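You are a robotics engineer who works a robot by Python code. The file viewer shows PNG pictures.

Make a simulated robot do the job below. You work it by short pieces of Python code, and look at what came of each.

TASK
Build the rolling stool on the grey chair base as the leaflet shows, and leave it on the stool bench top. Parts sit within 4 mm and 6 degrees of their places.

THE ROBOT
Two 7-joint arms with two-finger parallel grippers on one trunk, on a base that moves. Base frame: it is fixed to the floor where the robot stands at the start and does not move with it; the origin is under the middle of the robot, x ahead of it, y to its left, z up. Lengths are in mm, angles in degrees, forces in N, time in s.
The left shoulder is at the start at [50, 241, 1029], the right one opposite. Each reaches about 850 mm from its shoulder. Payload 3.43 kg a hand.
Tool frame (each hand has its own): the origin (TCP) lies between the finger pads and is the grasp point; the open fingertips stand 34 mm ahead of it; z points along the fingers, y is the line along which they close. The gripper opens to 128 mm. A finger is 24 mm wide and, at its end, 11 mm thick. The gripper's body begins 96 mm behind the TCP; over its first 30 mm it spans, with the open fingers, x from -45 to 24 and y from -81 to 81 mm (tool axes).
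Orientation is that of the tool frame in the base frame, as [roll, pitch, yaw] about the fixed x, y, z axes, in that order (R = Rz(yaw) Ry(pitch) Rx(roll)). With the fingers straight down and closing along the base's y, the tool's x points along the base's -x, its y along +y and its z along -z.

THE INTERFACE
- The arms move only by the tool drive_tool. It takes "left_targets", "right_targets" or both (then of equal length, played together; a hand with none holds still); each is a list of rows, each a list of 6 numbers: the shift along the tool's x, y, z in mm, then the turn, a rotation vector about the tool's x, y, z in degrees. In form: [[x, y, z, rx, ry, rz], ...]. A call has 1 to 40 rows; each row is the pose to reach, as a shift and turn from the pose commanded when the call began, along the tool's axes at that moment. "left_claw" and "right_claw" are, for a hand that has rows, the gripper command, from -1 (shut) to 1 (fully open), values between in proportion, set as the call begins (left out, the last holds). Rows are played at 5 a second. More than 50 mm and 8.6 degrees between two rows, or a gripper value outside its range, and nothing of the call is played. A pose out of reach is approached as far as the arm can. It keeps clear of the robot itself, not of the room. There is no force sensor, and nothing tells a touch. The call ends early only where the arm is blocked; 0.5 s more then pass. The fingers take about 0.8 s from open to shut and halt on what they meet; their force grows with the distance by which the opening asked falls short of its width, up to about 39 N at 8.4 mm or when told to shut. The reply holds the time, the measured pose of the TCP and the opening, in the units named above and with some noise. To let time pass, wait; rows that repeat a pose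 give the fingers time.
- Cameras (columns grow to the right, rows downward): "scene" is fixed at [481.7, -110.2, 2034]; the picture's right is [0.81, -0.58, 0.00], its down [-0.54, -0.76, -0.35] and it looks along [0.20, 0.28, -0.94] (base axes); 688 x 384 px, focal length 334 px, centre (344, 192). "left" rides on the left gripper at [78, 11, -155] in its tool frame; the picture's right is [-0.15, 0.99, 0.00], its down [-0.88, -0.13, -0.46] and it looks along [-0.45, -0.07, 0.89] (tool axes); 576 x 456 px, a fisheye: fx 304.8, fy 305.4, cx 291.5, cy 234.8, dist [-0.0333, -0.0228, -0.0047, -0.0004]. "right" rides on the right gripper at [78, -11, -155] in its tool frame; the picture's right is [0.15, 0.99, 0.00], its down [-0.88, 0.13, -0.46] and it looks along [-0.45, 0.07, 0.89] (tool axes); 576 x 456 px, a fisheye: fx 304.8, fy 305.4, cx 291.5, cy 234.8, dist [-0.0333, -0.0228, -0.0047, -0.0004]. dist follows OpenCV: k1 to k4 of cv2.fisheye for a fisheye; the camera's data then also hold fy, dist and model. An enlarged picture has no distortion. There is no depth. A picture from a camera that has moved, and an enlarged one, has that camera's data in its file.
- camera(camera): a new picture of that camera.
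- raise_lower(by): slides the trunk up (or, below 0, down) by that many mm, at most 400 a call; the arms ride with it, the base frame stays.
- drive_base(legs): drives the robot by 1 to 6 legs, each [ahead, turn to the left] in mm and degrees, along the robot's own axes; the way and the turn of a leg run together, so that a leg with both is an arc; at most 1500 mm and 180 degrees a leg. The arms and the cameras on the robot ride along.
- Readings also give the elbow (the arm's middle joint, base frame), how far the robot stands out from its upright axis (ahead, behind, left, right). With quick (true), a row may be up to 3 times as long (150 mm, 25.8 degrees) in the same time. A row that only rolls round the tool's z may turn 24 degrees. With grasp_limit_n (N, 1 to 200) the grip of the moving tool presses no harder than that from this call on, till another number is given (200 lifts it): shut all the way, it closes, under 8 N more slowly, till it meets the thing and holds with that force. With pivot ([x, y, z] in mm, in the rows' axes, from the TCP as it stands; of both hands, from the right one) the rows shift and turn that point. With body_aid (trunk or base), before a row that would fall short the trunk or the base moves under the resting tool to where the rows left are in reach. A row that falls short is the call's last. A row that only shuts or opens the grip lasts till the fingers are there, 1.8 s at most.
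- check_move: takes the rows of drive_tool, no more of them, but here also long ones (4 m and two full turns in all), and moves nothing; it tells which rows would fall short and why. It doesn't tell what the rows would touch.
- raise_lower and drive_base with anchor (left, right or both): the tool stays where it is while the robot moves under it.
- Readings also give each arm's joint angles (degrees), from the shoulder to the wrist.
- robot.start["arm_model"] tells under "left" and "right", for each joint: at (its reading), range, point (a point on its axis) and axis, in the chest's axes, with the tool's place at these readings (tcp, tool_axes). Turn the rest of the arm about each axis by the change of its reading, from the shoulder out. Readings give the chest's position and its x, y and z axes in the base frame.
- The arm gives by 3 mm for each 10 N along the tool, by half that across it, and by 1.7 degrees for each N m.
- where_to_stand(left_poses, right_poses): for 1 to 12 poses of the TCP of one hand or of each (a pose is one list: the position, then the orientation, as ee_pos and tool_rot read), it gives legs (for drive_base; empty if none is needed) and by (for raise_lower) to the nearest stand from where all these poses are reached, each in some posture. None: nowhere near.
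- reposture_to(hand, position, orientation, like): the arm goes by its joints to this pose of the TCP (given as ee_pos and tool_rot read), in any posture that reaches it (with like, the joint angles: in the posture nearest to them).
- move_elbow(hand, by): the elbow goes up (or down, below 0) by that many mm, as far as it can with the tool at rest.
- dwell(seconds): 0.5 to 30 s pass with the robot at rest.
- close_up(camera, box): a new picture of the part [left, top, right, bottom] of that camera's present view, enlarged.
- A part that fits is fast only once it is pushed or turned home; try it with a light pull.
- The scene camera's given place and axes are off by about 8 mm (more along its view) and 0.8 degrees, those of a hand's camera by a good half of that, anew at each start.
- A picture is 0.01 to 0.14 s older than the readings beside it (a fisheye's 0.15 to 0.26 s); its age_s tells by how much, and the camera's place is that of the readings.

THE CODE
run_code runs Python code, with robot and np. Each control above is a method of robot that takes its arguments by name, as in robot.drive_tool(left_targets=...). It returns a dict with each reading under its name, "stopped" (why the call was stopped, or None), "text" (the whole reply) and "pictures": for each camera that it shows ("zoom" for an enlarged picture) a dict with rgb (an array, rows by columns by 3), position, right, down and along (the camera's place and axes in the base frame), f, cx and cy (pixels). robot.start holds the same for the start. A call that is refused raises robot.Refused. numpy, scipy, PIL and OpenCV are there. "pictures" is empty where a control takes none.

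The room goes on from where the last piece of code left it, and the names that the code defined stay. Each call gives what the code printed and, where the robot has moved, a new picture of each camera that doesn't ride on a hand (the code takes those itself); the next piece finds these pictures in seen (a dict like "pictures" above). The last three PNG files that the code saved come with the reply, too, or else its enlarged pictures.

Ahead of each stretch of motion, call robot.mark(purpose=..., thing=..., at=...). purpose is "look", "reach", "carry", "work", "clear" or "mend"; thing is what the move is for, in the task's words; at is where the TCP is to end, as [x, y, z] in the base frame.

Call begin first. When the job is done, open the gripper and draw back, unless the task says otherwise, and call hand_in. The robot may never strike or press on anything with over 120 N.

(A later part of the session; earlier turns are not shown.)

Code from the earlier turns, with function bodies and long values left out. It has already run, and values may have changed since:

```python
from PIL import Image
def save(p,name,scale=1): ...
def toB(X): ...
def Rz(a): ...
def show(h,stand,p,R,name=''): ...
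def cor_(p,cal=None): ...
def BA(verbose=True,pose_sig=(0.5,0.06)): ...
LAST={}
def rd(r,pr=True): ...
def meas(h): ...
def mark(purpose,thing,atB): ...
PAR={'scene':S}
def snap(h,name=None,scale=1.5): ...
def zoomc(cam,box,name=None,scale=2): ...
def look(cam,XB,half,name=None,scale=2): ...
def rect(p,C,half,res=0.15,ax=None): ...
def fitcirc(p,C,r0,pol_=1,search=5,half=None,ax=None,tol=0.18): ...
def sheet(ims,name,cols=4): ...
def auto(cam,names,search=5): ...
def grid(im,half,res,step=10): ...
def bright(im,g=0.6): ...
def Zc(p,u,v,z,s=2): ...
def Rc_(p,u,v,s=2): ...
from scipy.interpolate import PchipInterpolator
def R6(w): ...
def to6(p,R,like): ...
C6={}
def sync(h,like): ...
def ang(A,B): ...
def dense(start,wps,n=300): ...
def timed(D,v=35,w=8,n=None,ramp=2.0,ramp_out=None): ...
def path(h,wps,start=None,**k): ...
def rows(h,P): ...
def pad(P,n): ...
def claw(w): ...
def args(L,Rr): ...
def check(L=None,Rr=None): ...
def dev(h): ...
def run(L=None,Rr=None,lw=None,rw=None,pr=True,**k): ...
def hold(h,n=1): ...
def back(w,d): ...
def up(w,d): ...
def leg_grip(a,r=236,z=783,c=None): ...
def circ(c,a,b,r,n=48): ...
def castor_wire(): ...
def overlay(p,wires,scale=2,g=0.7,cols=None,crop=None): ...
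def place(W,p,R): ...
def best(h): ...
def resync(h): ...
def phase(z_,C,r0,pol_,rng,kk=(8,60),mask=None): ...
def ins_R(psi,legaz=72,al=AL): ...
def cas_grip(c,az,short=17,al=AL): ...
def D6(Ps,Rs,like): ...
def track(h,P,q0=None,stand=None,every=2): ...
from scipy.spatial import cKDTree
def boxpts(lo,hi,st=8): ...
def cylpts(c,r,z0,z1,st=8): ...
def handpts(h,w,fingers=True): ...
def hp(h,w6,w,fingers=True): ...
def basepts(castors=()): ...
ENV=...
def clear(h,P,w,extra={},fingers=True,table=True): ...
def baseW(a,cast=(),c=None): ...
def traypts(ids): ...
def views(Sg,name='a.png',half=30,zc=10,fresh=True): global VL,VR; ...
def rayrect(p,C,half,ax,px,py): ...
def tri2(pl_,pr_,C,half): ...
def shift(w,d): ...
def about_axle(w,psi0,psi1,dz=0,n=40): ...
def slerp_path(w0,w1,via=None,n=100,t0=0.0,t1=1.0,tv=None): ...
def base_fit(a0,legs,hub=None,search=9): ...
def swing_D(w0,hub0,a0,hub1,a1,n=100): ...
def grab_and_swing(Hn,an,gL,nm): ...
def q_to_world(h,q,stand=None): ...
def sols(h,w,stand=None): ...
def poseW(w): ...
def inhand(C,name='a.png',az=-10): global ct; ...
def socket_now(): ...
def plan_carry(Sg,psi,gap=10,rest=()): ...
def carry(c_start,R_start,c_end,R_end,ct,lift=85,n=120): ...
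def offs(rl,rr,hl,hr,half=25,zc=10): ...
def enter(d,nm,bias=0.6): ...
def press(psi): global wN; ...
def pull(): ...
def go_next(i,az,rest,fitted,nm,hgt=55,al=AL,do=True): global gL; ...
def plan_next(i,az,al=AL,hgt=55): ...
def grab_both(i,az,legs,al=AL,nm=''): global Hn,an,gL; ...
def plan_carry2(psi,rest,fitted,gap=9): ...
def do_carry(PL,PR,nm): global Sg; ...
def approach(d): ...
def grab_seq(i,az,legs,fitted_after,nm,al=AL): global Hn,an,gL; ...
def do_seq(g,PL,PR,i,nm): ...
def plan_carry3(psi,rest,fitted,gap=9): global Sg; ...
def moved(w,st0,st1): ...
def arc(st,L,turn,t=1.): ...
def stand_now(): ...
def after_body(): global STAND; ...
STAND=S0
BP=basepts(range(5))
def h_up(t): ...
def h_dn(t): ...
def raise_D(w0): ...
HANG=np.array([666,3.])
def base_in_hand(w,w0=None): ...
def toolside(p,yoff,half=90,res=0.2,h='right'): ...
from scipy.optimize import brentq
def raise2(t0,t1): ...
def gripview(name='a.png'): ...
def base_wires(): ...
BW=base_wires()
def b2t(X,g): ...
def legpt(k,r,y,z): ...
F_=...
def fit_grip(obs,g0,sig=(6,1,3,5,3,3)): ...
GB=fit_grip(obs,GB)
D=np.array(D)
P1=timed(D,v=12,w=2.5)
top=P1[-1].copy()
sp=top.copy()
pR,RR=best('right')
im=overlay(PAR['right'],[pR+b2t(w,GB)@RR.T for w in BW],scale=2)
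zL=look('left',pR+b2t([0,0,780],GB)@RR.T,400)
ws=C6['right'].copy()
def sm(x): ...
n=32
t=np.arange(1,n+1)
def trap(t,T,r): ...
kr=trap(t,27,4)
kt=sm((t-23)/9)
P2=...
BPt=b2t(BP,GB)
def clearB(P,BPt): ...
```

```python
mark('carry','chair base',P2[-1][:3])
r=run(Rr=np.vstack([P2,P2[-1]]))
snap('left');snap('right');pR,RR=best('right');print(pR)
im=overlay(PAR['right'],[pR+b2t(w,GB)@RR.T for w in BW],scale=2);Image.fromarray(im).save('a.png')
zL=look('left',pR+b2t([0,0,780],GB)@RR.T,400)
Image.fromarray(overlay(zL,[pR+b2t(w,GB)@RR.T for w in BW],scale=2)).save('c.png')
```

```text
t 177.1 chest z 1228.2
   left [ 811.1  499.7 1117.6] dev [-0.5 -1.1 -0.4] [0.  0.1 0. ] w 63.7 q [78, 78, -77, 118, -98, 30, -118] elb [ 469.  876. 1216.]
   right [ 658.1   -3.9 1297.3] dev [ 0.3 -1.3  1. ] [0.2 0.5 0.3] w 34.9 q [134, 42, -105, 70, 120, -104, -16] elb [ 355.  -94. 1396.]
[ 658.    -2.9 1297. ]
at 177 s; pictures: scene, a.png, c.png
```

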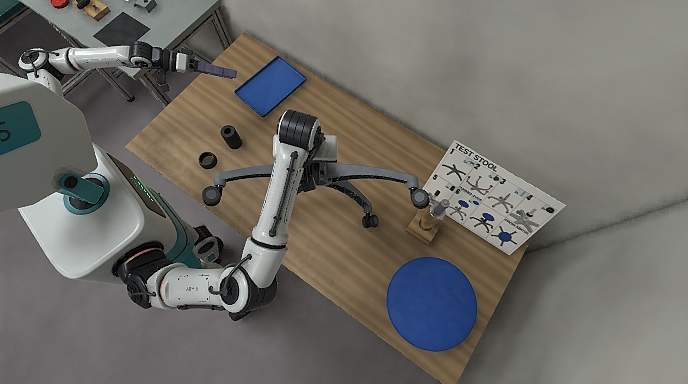

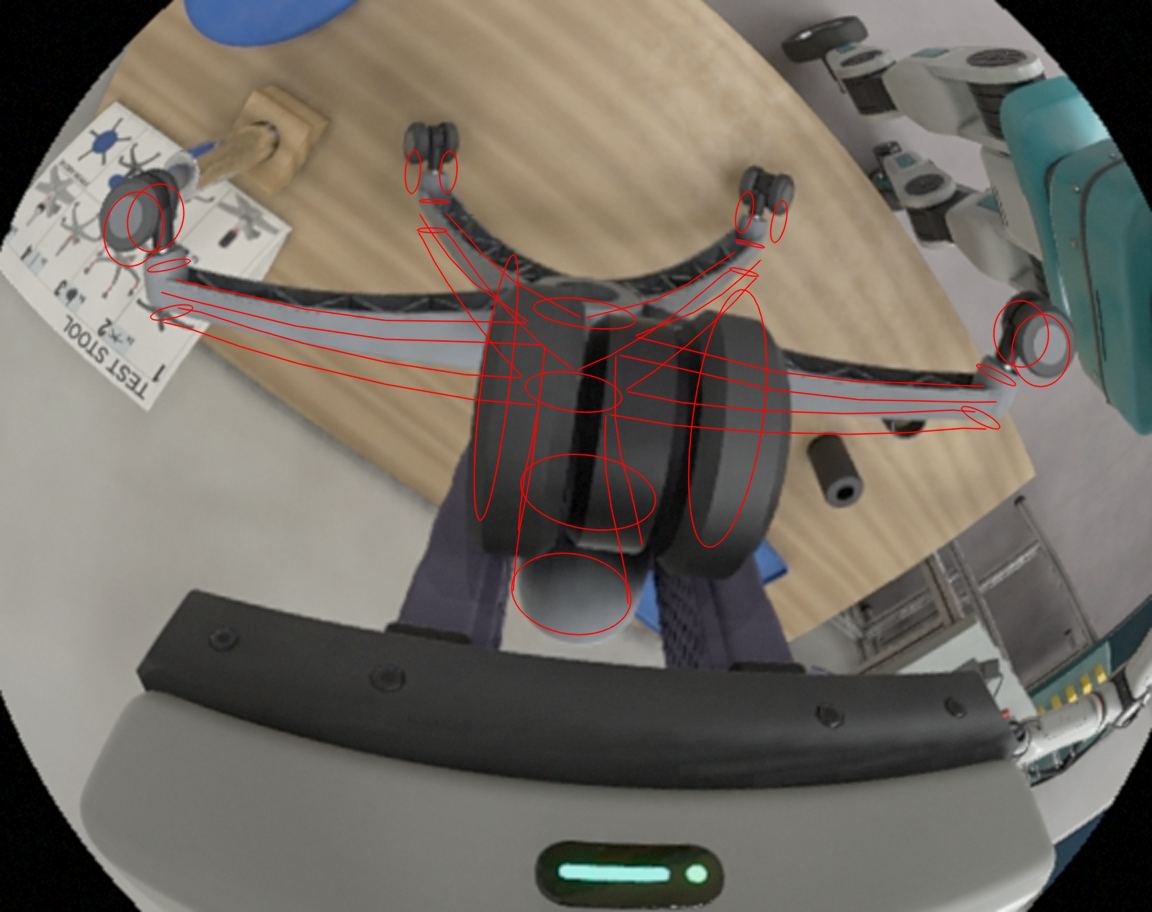

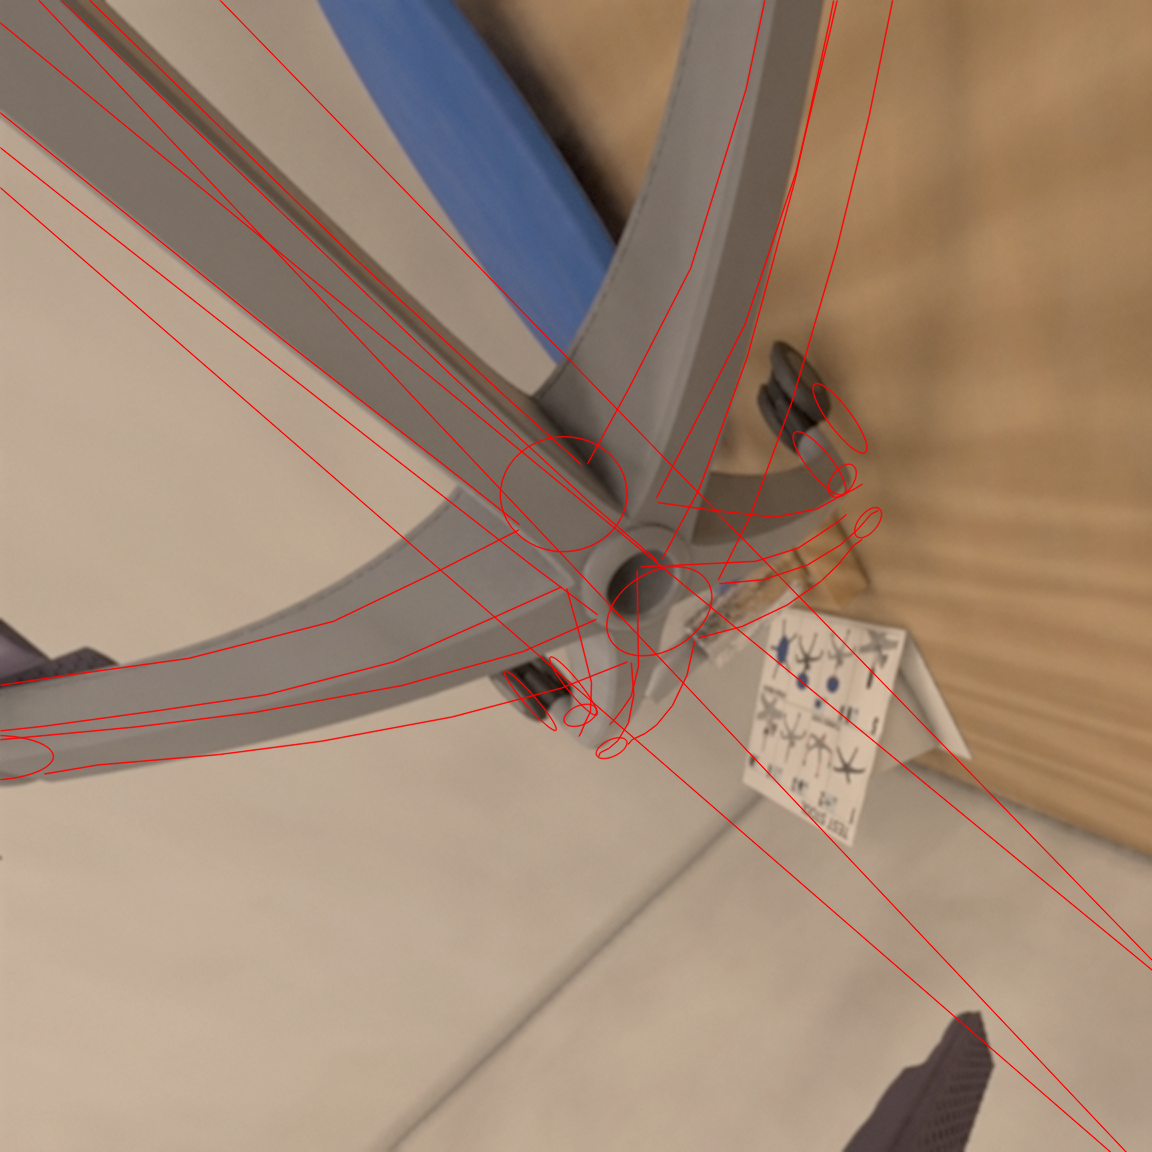

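```python
P_=PAR['right'];F_['top']=np.array([0,0,720.])
pS=snap('scene')
obs=[(P_,2,'Ldisc',126,212,.7),(P_,2,'Rdisc',1048,344,.7),(P_,2,'Lfar',431,143,.7),(P_,2,'Rfar',767,190,.7),(zL,2,'top',641,584,2),(zL,2,'Lfar',794,385,3)]
G1=fit_grip(obs,np.array([273.4,1,812.5,7,0,0]),sig=(3,1,2,5,3,3))
def pose_report(G):
    pR,RR=best('right');Wb=pR+b2t(BP,G)@RR.T
    nz=RR@(b2t([0,0,1],G)-b2t([0,0,0],G))
    print('low',Wb[:,2].min().round(1),'theta_dn',(180-np.degrees(np.arccos(nz[2]))).round(1),'hub',(pR+RR@b2t([0,0,720],G)).round(1))
    a=np.array([np.cos(np.radians(34)),np.sin(np.radians(34)),0])
    for k in (2,3): x=pR+RR@b2t(legpt(k,317.5,0,856.2),G);print(k,x.round(1),'ahead of TCP',((x-pR)@a).round(1))
    print('wheel B in tool',b2t([317.5,0,856.2],G).round(1),'socket',b2t([297.5,0,806],G).round(1))
pose_report(G1)
zg=look('right',pR+RR@[20,0,-30],55,'b.png',1.5)
zs=look('scene',pR+RR@[0,0,200],400)
Image.fromarray(overlay(zs,[pR+b2t(w,G1)@RR.T for w in BW],scale=2)).save('a.png')
save(PAR['left'],'c.png',2)
```

```text
[272.8   1.1 811.9   7.2   0.1  -0. ] [-0.   0.2  0.4  0.1  0.2 -1.  -0.3  0.4  0.6 -0.8  0.4  2.  -0.2  0.1 -0.3  0.   0.  -0. ]
low 729.4 theta_dn 85.5 hub [ 750.7   61.3 1032.1]
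2 [548.7 151.5 766.8] ahead of TCP -4.3
3 [ 759.3 -156.6  764.2] ahead of TCP -1.9
wheel B in tool [ 38.3  -1.  -50. ] socket [ -8.9  -1.1 -23.8]
at 177 s; pictures: b.png, a.png, c.png
```

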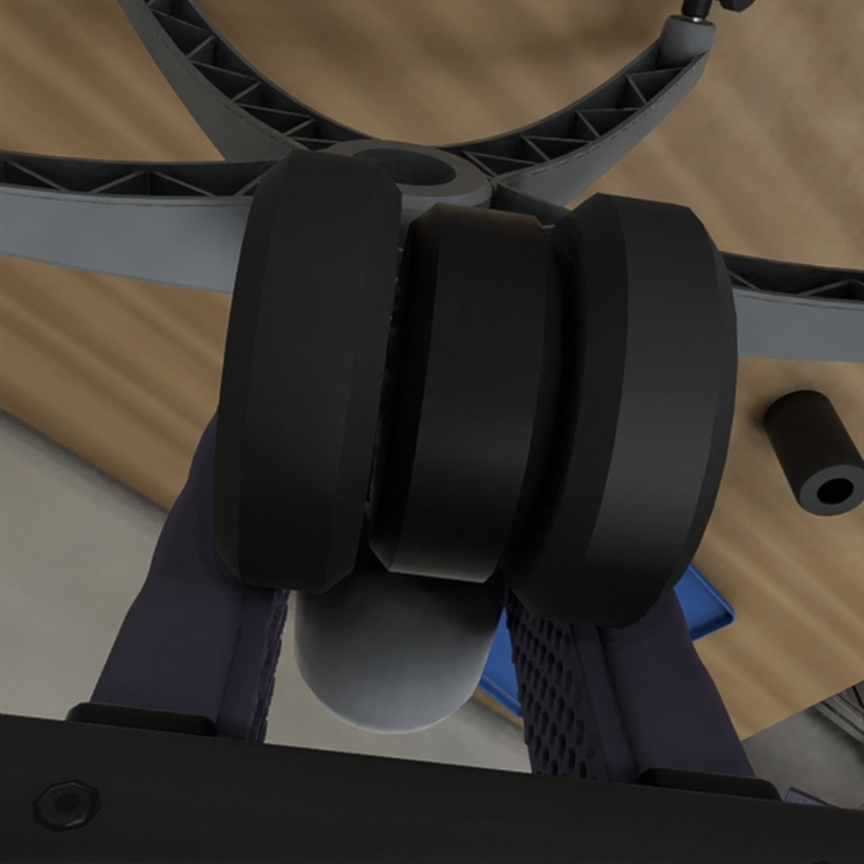

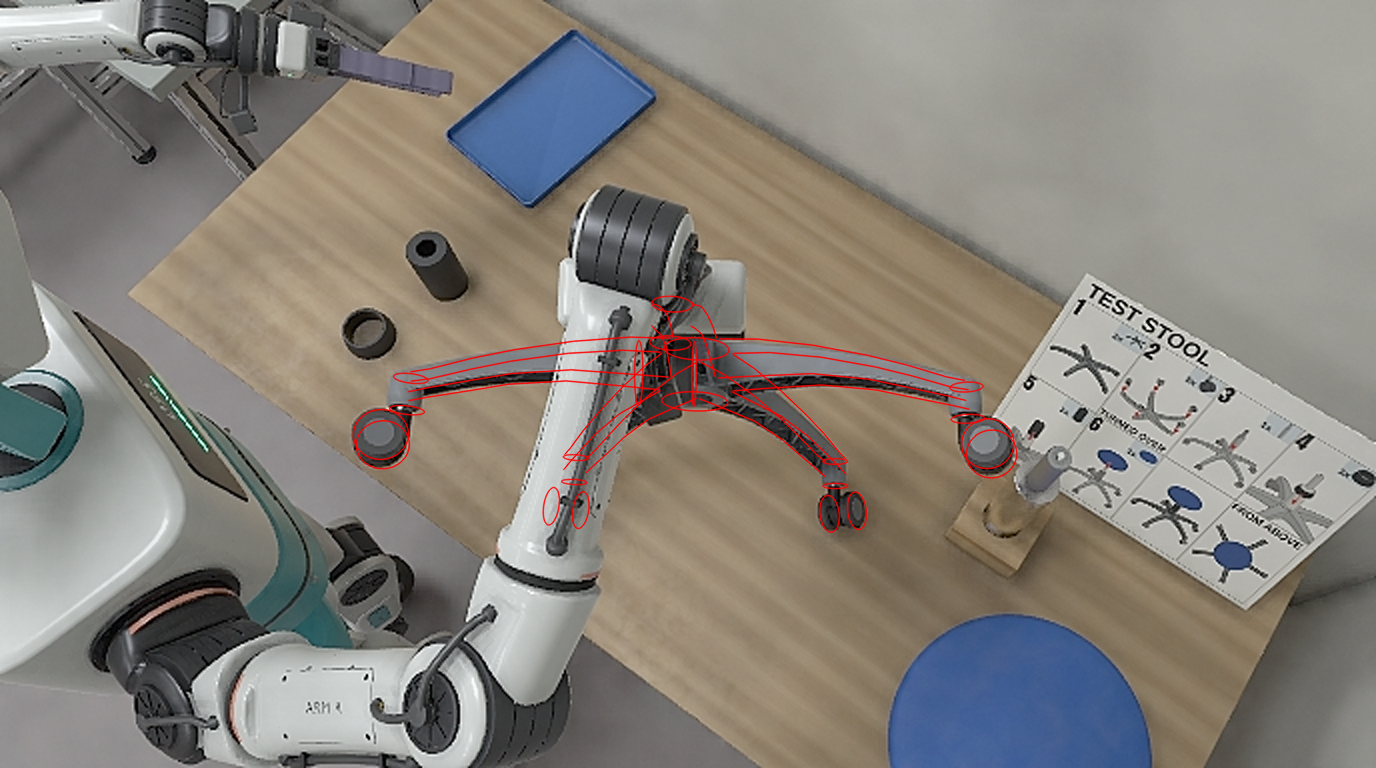

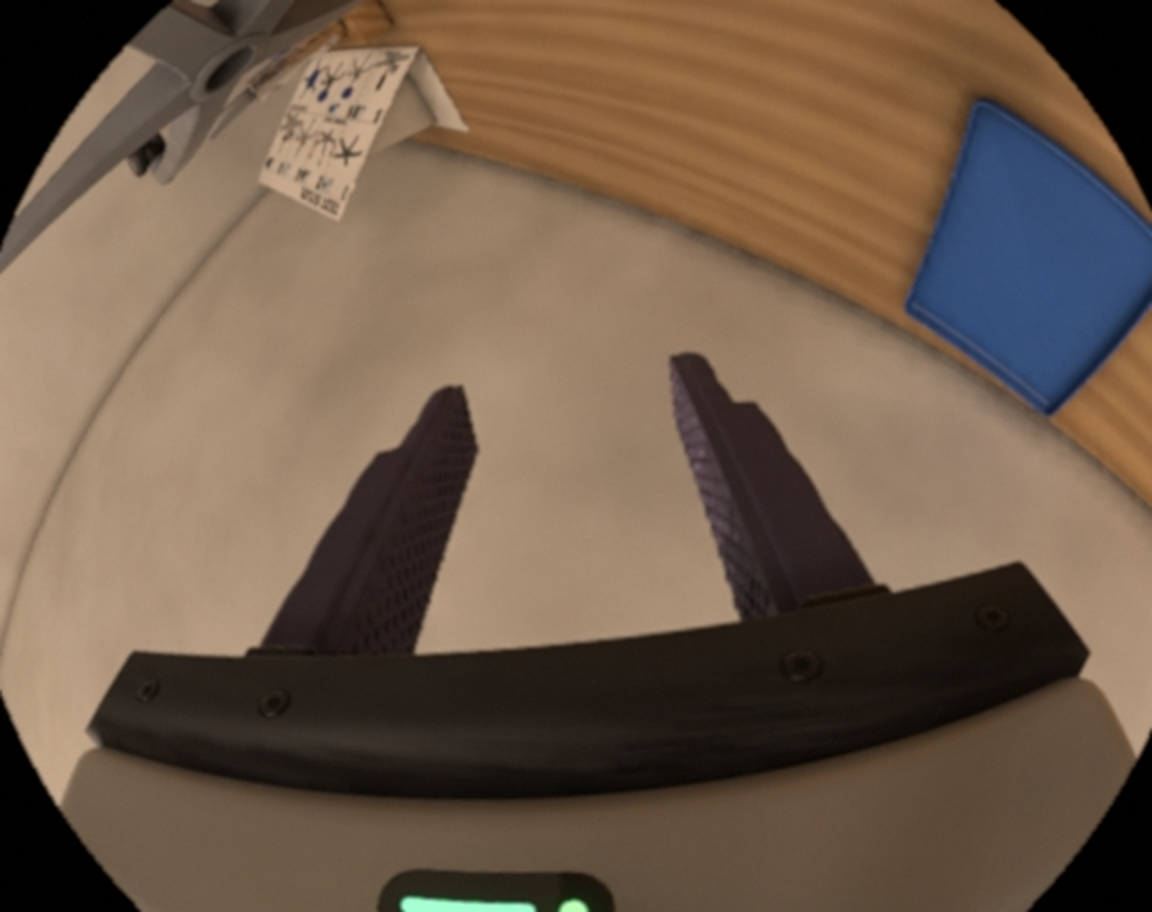

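```python
GB=G1.copy();RG,ZG=GB[0],GB[2]
ws=C6['right'].copy();aD=np.array([np.cos(np.radians(34)),np.sin(np.radians(34))])
def hz(t):  # TCP height when far wheels touch, base tilt t
    t=np.radians(t);return 720+(RG+256.9)*np.sin(t)+(856.2-ZG)*np.cos(t)+np.hypot(25*np.cos(t),np.sin(t)*(25*np.cos(np.radians(36))+21.5*np.sin(np.radians(36))))
print([round(hz(t),1) for t in (85.5,81,75,60,30,0)])
TH_=[85.5,81,76,70,60,45,30,15,0]
REL=[7.2,7.2,6.3,4.5,2,-2.5,-7.5,-13.5,-20]
BK=[0,10,20,31,47,66,80,90,94]
PRE=[11.5,-1,-4,-4,-3,-2,-1,0,0]
def lay(t0,t1,n=150):
    t=np.linspace(t0,t1,n);f=lambda y:PchipInterpolator(TH_[::-1],np.array(y,float)[::-1])(t)
    return np.c_[ws[:2]-f(BK)[:,None]*aD,[hz(x) for x in t]+f(PRE),np.full(n,34.),90+f(REL)-t,np.full(n,-180.)],t,f(REL)
D,tt,rl=lay(85.5,0)
print(D[::15].round(1),D[-1])
PD=timed(D,v=25,w=3);print(len(PD))
check(Rr=PD)
track('right',PD,every=3)
clear('right',PD,35)
W=[D[i,:3]+b2t(BP,np.r_[GB[:3],rl[i],0,0])@R6(D[i]).T for i in range(0,150,3)]+[D[-1,:3]+b2t(BP,np.r_[GB[:3],rl[-1],0,0])@R6(D[-1]).T]
for n_,pts in ENV.items():
    T=cKDTree(pts);print(n_,round(min(T.query(x)[0].min() for x in W)),end='; ')
print(W[-1].min(0),W[-1].max(0),W[-1].mean(0))
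```

```text
[np.float64(1284.3), np.float64(1282.8), np.float64(1275.5), np.float64(1232.0), np.float64(1050.4), np.float64(789.3)]
[[ 657.7   -2.6 1295.8   34.    11.7 -180. ]
 [ 642.6  -12.9 1274.6   34.    19.6 -180. ]
 [ 629.6  -21.6 1256.5   34.    25.8 -180. ]
 [ 618.4  -29.2 1227.7   34.    32.2 -180. ]
 [ 608.9  -35.6 1187.5   34.    38.3 -180. ]
 [ 600.8  -41.  1137.3   34.    44.2 -180. ]
 [ 594.   -45.6 1078.3   34.    50.  -180. ]
 [ 588.3  -49.5 1012.    34.    55.4 -180. ]
 [ 583.7  -52.6  939.9   34.    60.5 -180. ]
 [ 581.1  -54.3  863.1   34.    65.5 -180. ]] [ 579.8  -55.2  789.3   34.    70.  -180. ]
27
right hand would fall short: row 21, 22, 23, 24, 25, 26, 27 (row 21: joint 3, 5 at its end (1 is at the shoulder); short by 21.0 mm and 2.0 degrees; another posture of the arm reaches the last pose; with body_aid the robot looks for a place from which the rows are in reach)
0 [137, 42, -110, 71, 122, -101, -16] psi 99.0 jump 4
3 [139, 53, -110, 84, 122, -92, -15] psi 93.0 jump 4
6 [135, 67, -106, 96, 118, -85, -14] psi 84.0 jump 5
9 [132, 81, -109, 108, 115, -72, -18] psi 81.0 jump 5
11 [81, 89, -66, 113, 113, -63, -24] psi 81.0 jump 49
12 [58, 93, -50, 115, 116, -54, -30] psi 87.0 jump 23
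15 [46, 98, -59, 116, 132, -33, -55] psi 102.0 jump 9
18 [45, 94, -75, 110, 160, -24, -92] psi 111.0 jump 14
19 [-33, 72, 13, 107, 127, -34, -72] psi 90.0 jump 88
21 [-24, 62, 3, 99, 128, -38, -83] psi 84.0 jump 6
24 [-15, 49, -3, 83, 131, -46, -100] psi 75.0 jump 6
26 [-12, 47, -7, 77, 135, -48, -107] psi 75.0 jump 2
right {'sleeve': (530, 23), 'ring': (542, 26), 'lift': (297, 26), 'seat': (166, 26), 'block': (297, 26), 'leaflet': (387, 15), 'bench': (19, 26)}
sleeve 157; ring 205; lift 47; seat 165; block 48; leaflet 51; [ 508.6 -239.7  720.1] [1149.7  426.8  881.2] [806.5  96.4 818.6]
at 177 s; pictures: scene
```

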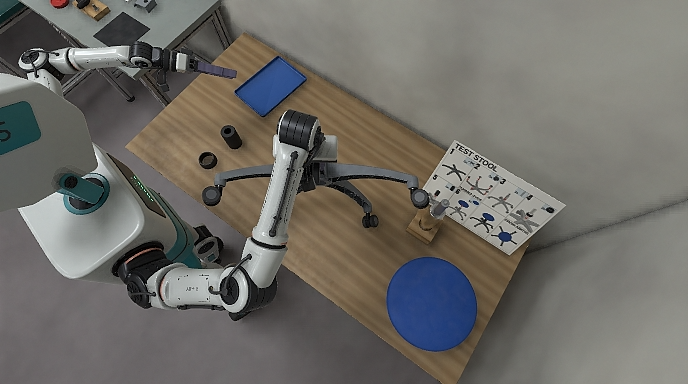

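```python
for i in (30,45,52,60,75,90,120,149):
    w=D[i];Q,EL,PS,mg=sols('right',w);k=(Q[:,5]<0)&(Q[:,1]<90)
    print(round(tt[i]),w.round(),'psi',PS[k].min(),PS[k].max())
    for ps in (30,45,60,75):
        j=np.where(k&(PS==ps))[0]
        if len(j): print('    ',ps,np.round(Q[j[0]]).astype(int).tolist(),(Rz(STAND[2])@EL[j[0]]+[STAND[0],STAND[1],STAND[3]]).round())
print(toB(PAR['left']['position']))
```

```text
68 [ 630.  -22. 1256.   34.   26. -180.] psi -162.0 111.0
     60 [99, 58, -55, 91, 101, -107, -7] [ 337. -154. 1264.]
     75 [119, 62, -83, 91, 111, -97, -10] [ 304. -157. 1306.]
60 [ 618.  -29. 1228.   34.   32. -180.] psi -168.0 102.0
     45 [74, 57, -25, 99, 94, -110, -7] [ 335. -156. 1193.]
     60 [88, 66, -48, 99, 103, -98, -9] [ 296. -170. 1233.]
     75 [117, 71, -84, 99, 112, -87, -12] [ 262. -172. 1279.]
56 [ 614.  -32. 1210.   34.   35. -180.] psi -168.0 96.0
     45 [65, 60, -19, 103, 94, -106, -8] [ 315. -160. 1173.]
     60 [78, 70, -40, 103, 103, -94, -10] [ 276. -174. 1215.]
     75 [113, 76, -83, 103, 112, -83, -14] [ 243. -176. 1264.]
51 [ 609.  -36. 1188.   34.   38. -180.] psi -174.0 90.0
     30 [51, 49, 1, 107, 85, -114, -11] [ 336. -136. 1114.]
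     45 [53, 61, -10, 107, 94, -101, -10] [ 292. -161. 1148.]
     60 [63, 73, -28, 107, 102, -89, -12] [ 254. -176. 1193.]
     75 [104, 80, -77, 107, 111, -78, -16] [ 222. -179. 1245.]
42 [ 601.  -41. 1137.   34.   44. -180.] psi -177.0 81.0
     30 [32, 48, 14, 113, 84, -106, -17] [ 290. -124. 1061.]
     45 [27, 60, 9, 113, 92, -93, -17] [ 247. -152. 1099.]
     60 [24, 73, 4, 113, 100, -80, -18] [ 211. -170. 1148.]
     75 [25, 85, -6, 113, 109, -68, -21] [ 184. -177. 1206.]
34 [ 594.  -46. 1078.   34.   50. -180.] psi -180.0 177.0
     30 [14, 43, 24, 116, 82, -97, -28] [ 243.  -95. 1012.]
     45 [6, 54, 22, 116, 90, -84, -27] [ 203. -127. 1052.]
     60 [-3, 66, 22, 116, 98, -71, -27] [ 172. -151. 1103.]
     75 [-20, 77, 30, 116, 107, -59, -30] [ 152. -165. 1163.]
17 [ 584.  -53.  940.   34.   61. -180.] psi -156.0 108.0
     30 [-6, 28, 30, 107, 82, -82, -57] [176. -15. 954.]
     45 [-13, 38, 25, 107, 91, -69, -56] [143. -54. 987.]
     60 [-19, 49, 20, 107, 100, -57, -58] [ 123.  -92. 1031.]
     75 [-25, 60, 16, 107, 111, -45, -62] [ 117. -125. 1082.]
0 [ 580.  -55.  789.   34.   70. -180.] psi -123.0 156.0
     30 [-6, 20, 27, 77, 93, -74, -94] [182.  22. 936.]
     45 [-10, 29, 16, 77, 105, -64, -96] [161. -13. 955.]
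     60 [-12, 38, 5, 77, 119, -56, -100] [149. -48. 981.]
     75 [-12, 47, -7, 77, 135, -48, -107] [ 148.  -83. 1011.]
[ 661.5  581.8 1141.6]
at 177 s; pictures: none, as the robot has not moved
```

```python
D1,_,_=lay(85.5,55)
D1[0]=C6['right']
PD1=timed(D1,v=18,w=2.4,ramp=1.5,ramp_out=2);print(PD1.round(1))
mark('carry','chair base',D[-1][:3])
r=run(Rr=np.vstack([PD1,PD1[-1]]))
snap('left');snap('right');pR,RR=best('right');print(pR)
G2=np.r_[GB[:3],0.5,0,0]
im=overlay(PAR['right'],[pR+b2t(w,G2)@RR.T for w in BW],scale=2);Image.fromarray(im).save('a.png')
zL=look('left',pR+b2t([0,0,780],G2)@RR.T,400)
Image.fromarray(overlay(zL,[pR+b2t(w,G2)@RR.T for w in BW],scale=2)).save('c.png')
```

```text
[[ 656.2   -3.7 1292.7   34.    12.5 -180. ]
 [ 652.2   -6.4 1285.4   34.    14.7 -180. ]
 [ 648.    -9.2 1280.3   34.    17.  -180. ]
 [ 643.2  -12.4 1275.2   34.    19.3 -180. ]
 [ 638.3  -15.8 1270.    34.    21.7 -180. ]
 [ 633.1  -19.3 1262.7   34.    24.  -180. ]
 [ 628.6  -22.3 1254.4   34.    26.3 -180. ]
 [ 624.4  -25.1 1245.1   34.    28.6 -180. ]
 [ 620.5  -27.8 1234.4   34.    31.  -180. ]
 [ 616.7  -30.3 1221.6   34.    33.3 -180. ]
 [ 613.9  -32.2 1210.9   34.    35.  -180. ]
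 [ 613.1  -32.8 1207.2   34.    35.6 -180. ]]
t 180.0 chest z 1226.3
   left [ 810.1  500.1 1117.7] dev [-1.5 -0.7 -0.3] [-0.  0.  0.] w 63.7 q [78, 78, -76, 118, -98, 31, -118] elb [ 467.  879. 1212.]
   right [ 610.4  -33.8 1215.1] dev [-2.6 -1.   7.9] [ 1.5 -2.1 -0.1] w 29.1 q [131, 78, -104, 105, 116, -77, -16] elb [ 220. -174. 1277.]
[ 610.2  -33.  1216.2]
at 180 s; pictures: scene, a.png, c.png
```

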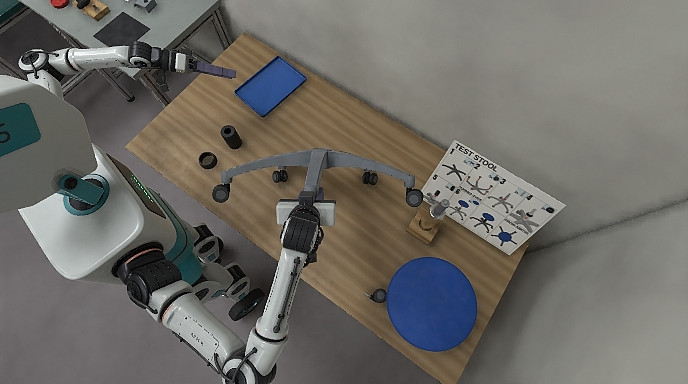

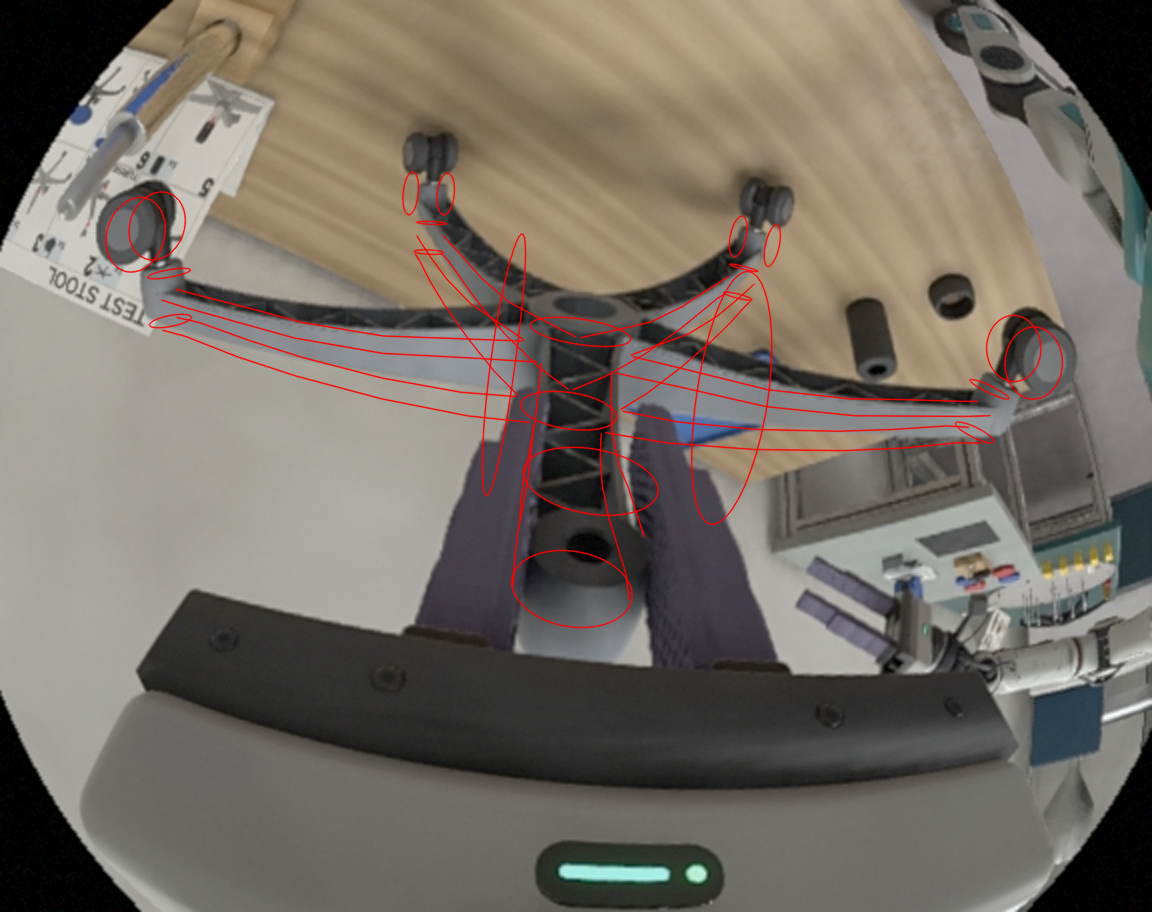

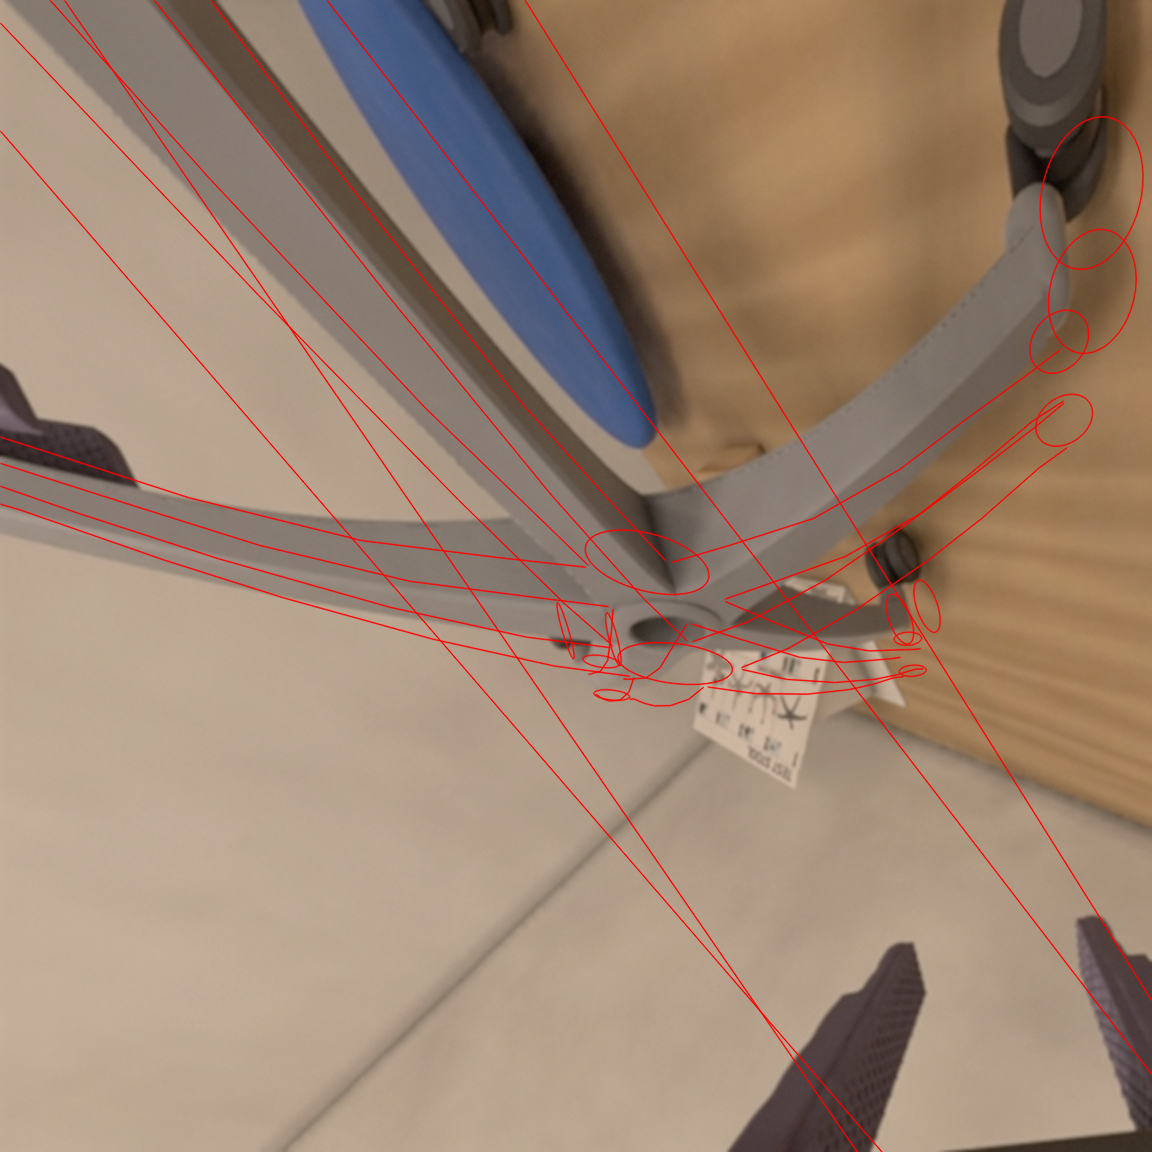

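```python
P_=PAR['right'];pS=snap('scene')
obs=[(P_,2,'Ldisc',124,222,.7),(P_,2,'Rdisc',1050,355,.7),(P_,2,'Lfar',431,152,.7),(P_,2,'Rfar',767,202,.7),(zL,2,'top',672,626,3),(zL,2,'Lfar',893,558,3)]
F_['sock']=np.array([297.5,0,823.7]);obs+=[(P_,2,'sock',588,546,1),(P_,2,'bore',585,306,1)]
G2=fit_grip(obs,np.array([273.4,0,816,7,0,0]),sig=(10,1,10,8,3,3));pose_report(G2)
zg=look('right',pR+RR@[0,0,-20],55,'b.png',1.2)
zc=zoomc('scene',[340,240,490,370],'a.png',1.5)
zl=look('left',pR,110,'c.png',1.5)
```

```text
[265.1  -0.3 821.7   7.   -0.    0.2] [-1.1  4.  -0.1  6.6 -0.1 -0.8  0.5 -0.2 -0.   1.   0.2  0.5 -0.  -2.1  0.6 -0.6 -0.8 -0.3  0.6 -0.  -0.   0.1]
low 717.5 theta_dn 58.7 hub [ 796.5   92.3 1042.3]
2 [706.4 257.4 752.4] ahead of TCP 242.1
3 [913.9 -52.9 751.7] ahead of TCP 240.6
wheel B in tool [ 27.9   0.4 -56.2] socket [-19.5   0.2 -30.2]
at 180 s; pictures: b.png, a.png, c.png
```

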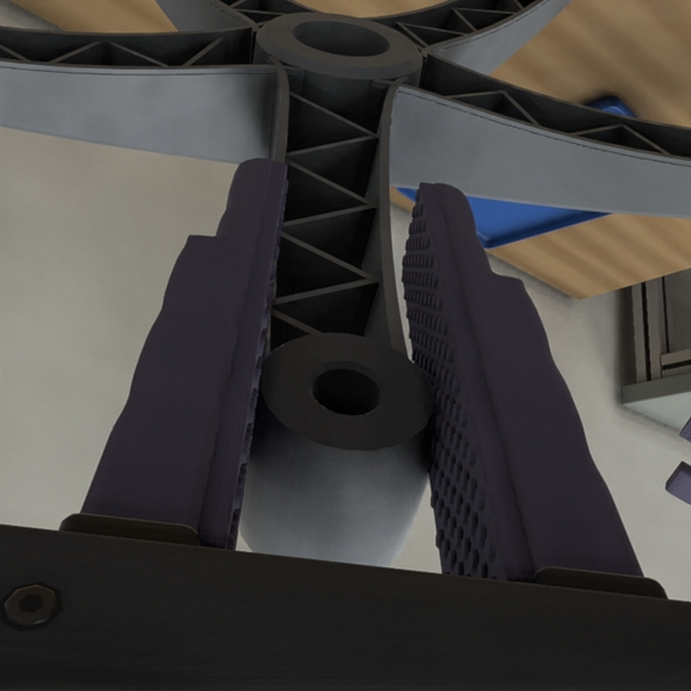

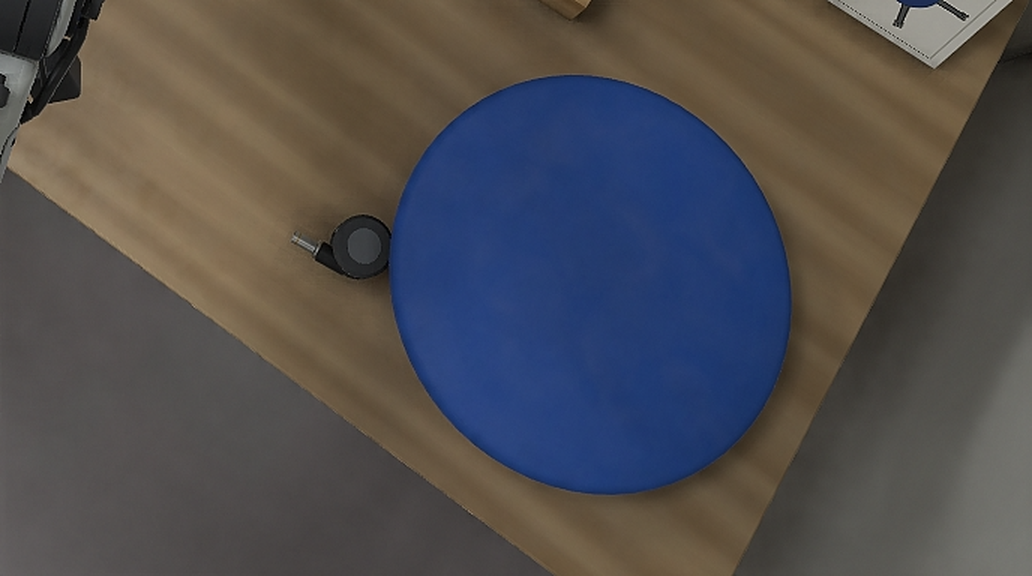

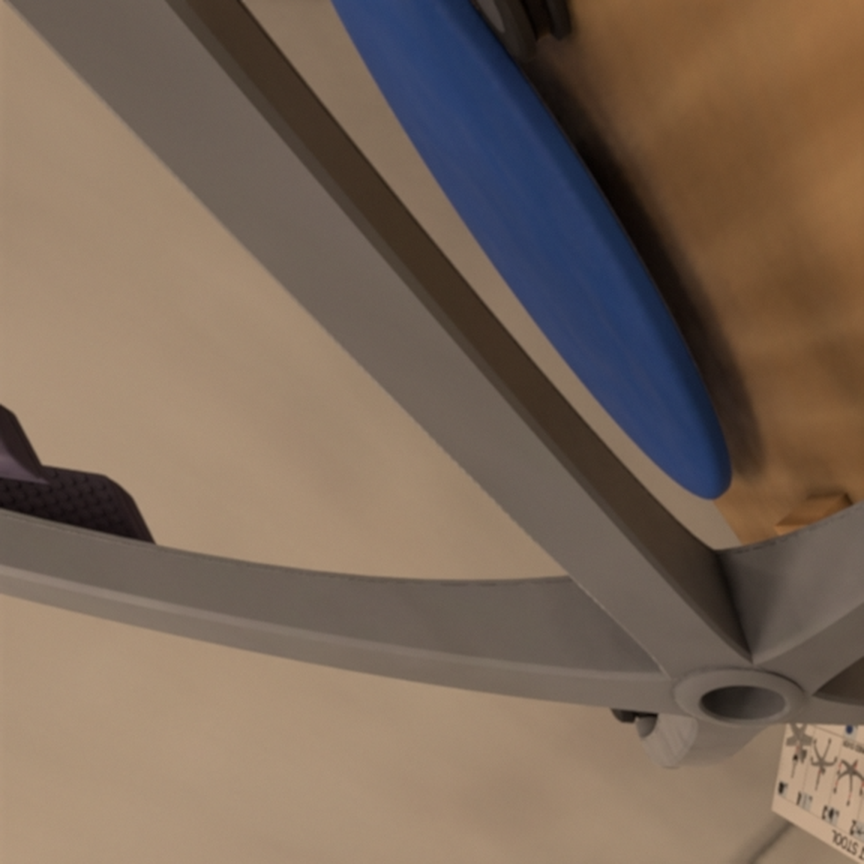

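```python
GB=G2.copy();GB[1]=0;GB[4:]=0
piv_b=np.array([297.5,0,818.]);piv_t=b2t(piv_b,GB);print(piv_t)
a3=np.r_[aD,0]
pR,RR=best('right');piv0=pR+RR@piv_t
Lp=np.hypot(554.4,38.2);e0=np.degrees(np.arctan2(38.2,554.4))
def rim(t): t=np.radians(t);return np.hypot(25*np.cos(t),np.sin(t)*(25*np.cos(np.radians(36))+21.5*np.sin(np.radians(36))))
th_now=brentq(lambda t:720+rim(t)+Lp*np.sin(np.radians(t+e0))-piv0[2],30,80);print(piv0,th_now,to6(pR,RR,C6['right']))
Wh0=piv0[:2]+aD*Lp*np.cos(np.radians(th_now+e0));print('wheels',Wh0)
def hand_at(t,rel_,slide,dz=0):
    w=np.r_[0,0,0,34,90+rel_-t,-180.];pv=np.r_[Wh0+aD*(slide-Lp*np.cos(np.radians(t+e0))),720+rim(t)+Lp*np.sin(np.radians(t+e0))+dz]
    w[:3]=pv-R6(w)@piv_t;return w
rel_now=to6(pR,RR,C6['right'])[4]+th_now-90;print(rel_now)
wa=hand_at(55.5,rel_now,0);print(wa,C6['right'])
P=path('right',[wa],n=4);print(P.round(1));check(Rr=P)
mark('mend','chair base',wa[:3])
run(Rr=pad(P,5))
snap('left');snap('right');pR,RR=best('right')
zg=look('right',pR+RR@[0,0,-20],55,'b.png',1.2)
```

```text
[ -7.6   0.  -31.7]
[ 598.8  -40.6 1245.7] 58.97322626372283 [ 610.2  -33.  1216.2   33.9   38.3 -180. ]
wheels [808.6 100.9]
7.230848182587337
[ 587.2  -48.4 1200.4   34.    41.7 -180. ] [ 613.1  -32.8 1207.2   34.    35.6 -180. ]
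[[ 609.8  -34.8 1206.3   34.    36.4 -180. ]
 [ 600.1  -40.7 1203.8   34.    38.7 -180. ]
 [ 590.4  -46.5 1201.2   34.    41.  -180. ]
 [ 587.2  -48.4 1200.4   34.    41.7 -180. ]]
every row is in reach
t 181.6 chest z 1226.4
   left [ 810.4  500.  1117.6] dev [-1.2 -0.8 -0.4] [-0.  0.  0.] w 63.7 q [78, 78, -76, 118, -98, 31, -118] elb [ 467.  879. 1212.]
   right [ 586.   -48.9 1203.1] dev [-1.2 -0.5  2.7] [ 0.7 -1.   0.2] w 29.1 q [130, 87, -103, 109, 117, -75, -21] elb [ 183. -177. 1246.]
at 182 s; pictures: scene, b.png
```

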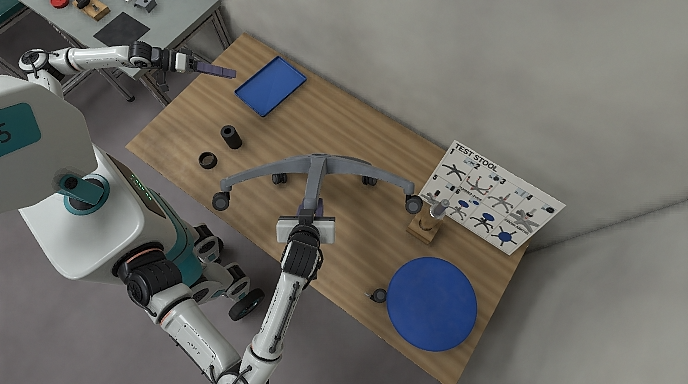

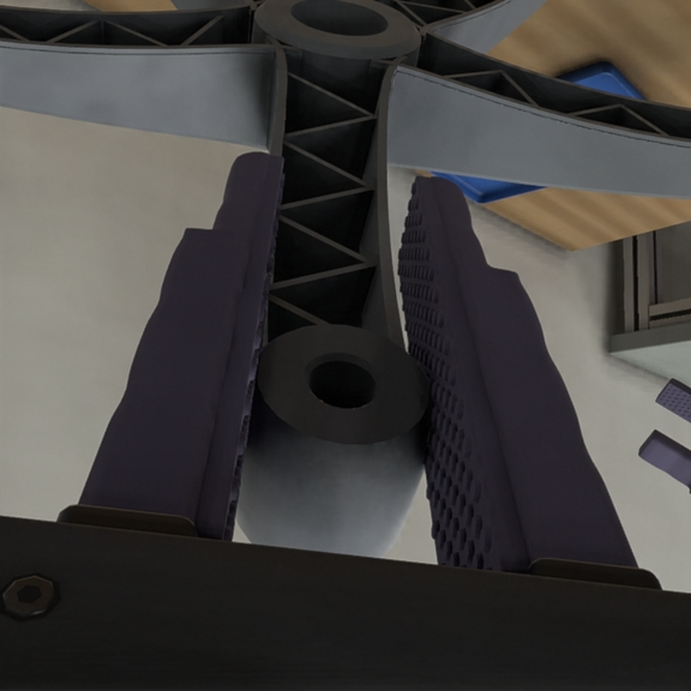

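```python
TH_=[55.5,49,42,34,25,15,6,0]
REL=[7.5,7.5,7,4.5,-1.5,-10,-19,-24]
SL=[0,0,10,62,135,200,240,253]
def lay2(t0,t1,n=120):
    t=np.linspace(t0,t1,n);f=lambda y:PchipInterpolator(TH_[::-1],np.array(y,float)[::-1])(t)
    return np.array([hand_at(a,b,c) for a,b,c in zip(t,f(REL),f(SL))]),t,f(REL)
D,tt,rl=lay2(55.5,0)
for i in (0,15,30,45,60,80,100,119):
    w=D[i];Q,EL,PS,mg=sols('right',w);k=(Q[:,5]<0)&(Q[:,1]<90)
    print(round(tt[i]),w.round())
    for ps in (30,45,60):
        j=np.where(k&(PS==ps))[0]
        if len(j): print('    ',ps,np.round(Q[j[0]]).astype(int).tolist(),(Rz(STAND[2])@EL[j[0]]+[STAND[0],STAND[1],STAND[3]]).round())
clear('right',D[::4].tolist()+[D[-1]] if False else np.vstack([D[::4],D[-1]]),30)
```

```text
56 [ 587.  -48. 1200.   34.   42. -180.]
     30 [47, 54, 7, 109, 91, -111, -11] [ 308. -146. 1115.]
     45 [45, 66, -1, 109, 99, -99, -13] [ 261. -168. 1149.]
     60 [50, 78, -14, 109, 107, -87, -15] [ 220. -178. 1194.]
49 [ 544.  -78. 1164.   34.   49. -180.]
     30 [19, 55, 33, 114, 96, -105, -21] [ 233. -138. 1069.]
     45 [4, 65, 36, 114, 104, -92, -24] [ 184. -154. 1107.]
     60 [-20, 74, 51, 114, 112, -80, -28] [ 144. -162. 1155.]
42 [ 513.  -99. 1121.   34.   55. -180.]
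     30 [0, 48, 48, 114, 99, -101, -33] [ 181. -107. 1028.]
     45 [-16, 56, 52, 114, 107, -88, -36] [ 133. -122. 1067.]
     60 [-36, 63, 62, 114, 115, -76, -41] [  95. -132. 1118.]
35 [ 516.  -97. 1071.   34.   60. -180.]
     30 [-6, 40, 49, 114, 97, -96, -43] [164. -70. 995.]
     45 [-19, 48, 49, 114, 105, -83, -46] [ 118.  -91. 1033.]
     60 [-35, 55, 53, 114, 114, -71, -50] [  83. -109. 1084.]
28 [ 532.  -86. 1016.   34.   63. -180.]
     30 [-9, 32, 45, 112, 93, -91, -52] [159. -37. 970.]
     45 [-19, 41, 42, 112, 101, -78, -54] [ 117.  -65. 1007.]
     60 [-31, 50, 42, 112, 111, -66, -57] [  86.  -92. 1055.]
18 [ 553.  -71.  935.   34.   65. -180.]
     30 [-10, 25, 37, 105, 88, -84, -65] [158.  -2. 951.]
     45 [-18, 35, 32, 105, 97, -72, -65] [123. -38. 983.]
     60 [-25, 45, 27, 105, 108, -60, -68] [ 100.  -74. 1025.]
9 [ 571.  -59.  848.   34.   65. -180.]
     30 [-9, 22, 30, 93, 86, -77, -78] [166.  17. 940.]
     45 [-15, 31, 22, 93, 96, -66, -78] [138. -21. 966.]
     60 [-19, 41, 14, 93, 108, -55, -81] [ 122.  -60. 1000.]
0 [ 580.  -53.  763.   34.   66. -180.]
     30 [-6, 20, 25, 75, 89, -72, -94] [187.  23. 935.]
     45 [-9, 28, 14, 75, 101, -63, -95] [166. -12. 954.]
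     60 [-10, 37, 3, 75, 115, -54, -99] [156. -47. 978.]
right {'sleeve': (530, 30), 'ring': (541, 30), 'lift': (291, 30), 'seat': (167, 29), 'block': (292, 30), 'leaflet': (394, 30), 'bench': (4, 30)}
at 182 s; pictures: none, as the robot has not moved
```

```python
mark('carry','chair base',C6['right'][:3])
r=robot.move_elbow(hand='right',by=-105);rd(r);print(r['text'].split('\n')[0]);print(dev('right'),toB(LAST['right_elbow']),LAST['chest position'])
snap('left');snap('right');pR,RR=best('right')
zg=look('right',pR+RR@[0,0,-20],55,'b.png',1.2)
print(to6(pR,RR,C6['right']),C6['right'])
```

```text
t 185.2 stop None stand [223.7 377. ] -12.4 chest [ 224.5  377.7 1226.3]
   left [ 810.5  500.2 1117.3] w 63.7 q [78, 78, -76, 118, -98, 31, -118]
   right [ 585.8  -48.9 1202.9] w 29.1 q [130, 87, -103, 109, 117, -75, -21]
clock: 185.2
(array([-1.4, -0.4,  2.5]), array([ 0.7, -1. ,  0.2])) [ 183.2 -176.8 1246.2] [87.0, 430.7, 1226.3]
[ 586.   -48.5 1202.9   34.2   42.9 -180.1] [ 587.2  -48.4 1200.4   34.    41.7 -180. ]
at 185 s; pictures: scene, b.png
```

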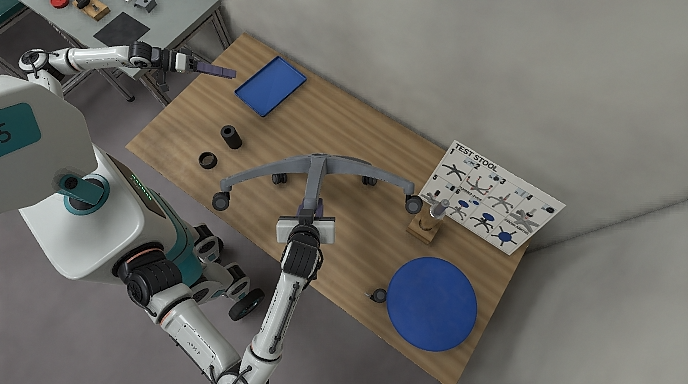

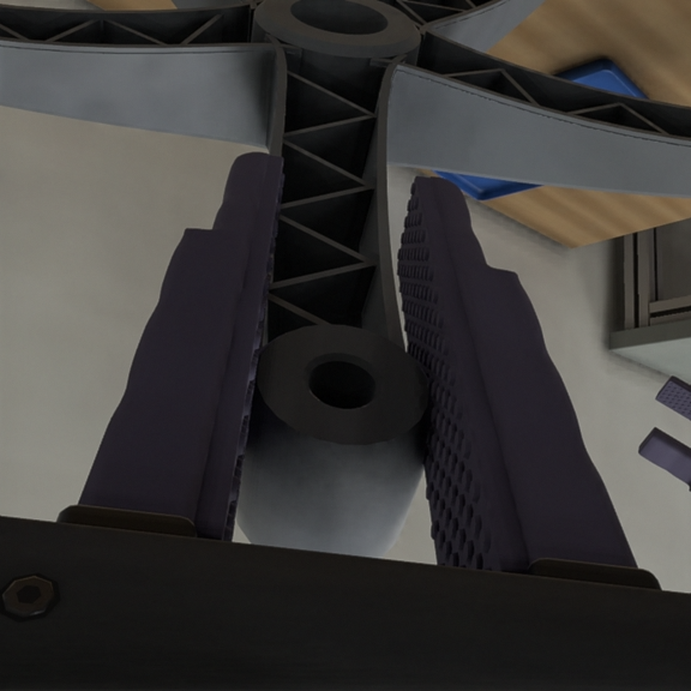

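```python
print(r['text'])
REL=[7.5,7.5,7,4,-2.5,-12,-21.5,-27]
SL=[0,0,5,45,112,172,208,220]
D,tt,rl=lay2(55.5,0)
PD=timed(D,v=25,w=3);print(np.c_[np.arange(1,len(PD)+1),PD].round(0))
check(Rr=PD)
```

```text
clock: 185.2
left_ee_pos: [599.6, 740.0, 1117.3]
left_tool_rot: [-122.9, 31.1, -137.0]
left_grip_width: 63.7
left_joint angles: [78.1, 77.7, -76.4, 117.6, -97.8, 30.9, -118.3]
left_elbow: [150.2, 984.1, 1212.5]
right_ee_pos: [569.0, 147.5, 1202.9]
right_tool_rot: [180.0, 42.9, -126.5]
right_grip_width: 29.1
right_joint angles: [130.2, 87.3, -102.7, 109.2, 116.8, -75.0, -20.6]
right_elbow: [231.3, -106.3, 1246.2]
trunk travel left (down, up): [-397.0, 4.0]
robot x, y, heading: [86.5, 429.7, 6.9]
stands out: [582.0, 280.0, 604.0, 608.0]
chest position: [87.0, 430.7, 1226.3]
chest axes: [[0.9922, 0.1249, -0.0003], [-0.1249, 0.9922, 0.0004], [0.0003, -0.0003, 1.0]]
[[   1.  583.  -51. 1197.   34.   43. -180.]
 [   2.  570.  -60. 1187.   34.   45. -180.]
 [   3.  553.  -71. 1173.   34.   47. -180.]
 [   4.  537.  -82. 1157.   34.   50. -180.]
 [   5.  522.  -92. 1140.   34.   53. -180.]
 [   6.  509. -101. 1122.   34.   55. -180.]
 [   7.  502. -106. 1099.   34.   58. -180.]
 [   8.  502. -106. 1074.   34.   59. -180.]
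 [   9.  504. -104. 1050.   34.   61. -180.]
 [  10.  510. -100. 1027.   34.   62. -180.]
 [  11.  517.  -96. 1003.   34.   62. -180.]
 [  12.  522.  -93.  979.   34.   63. -180.]
 [  13.  527.  -89.  956.   34.   63. -180.]
 [  14.  531.  -86.  932.   34.   63. -180.]
 [  15.  536.  -83.  908.   34.   63. -180.]
 [  16.  539.  -81.  883.   34.   63. -180.]
 [  17.  543.  -78.  859.   34.   63. -180.]
 [  18.  546.  -76.  835.   34.   63. -180.]
 [  19.  548.  -75.  810.   34.   63. -180.]
 [  20.  550.  -73.  786.   34.   63. -180.]
 [  21.  552.  -72.  768.   34.   63. -180.]
 [  22.  552.  -72.  762.   34.   63. -180.]]
every row is in reach
at 185 s; pictures: scene
```

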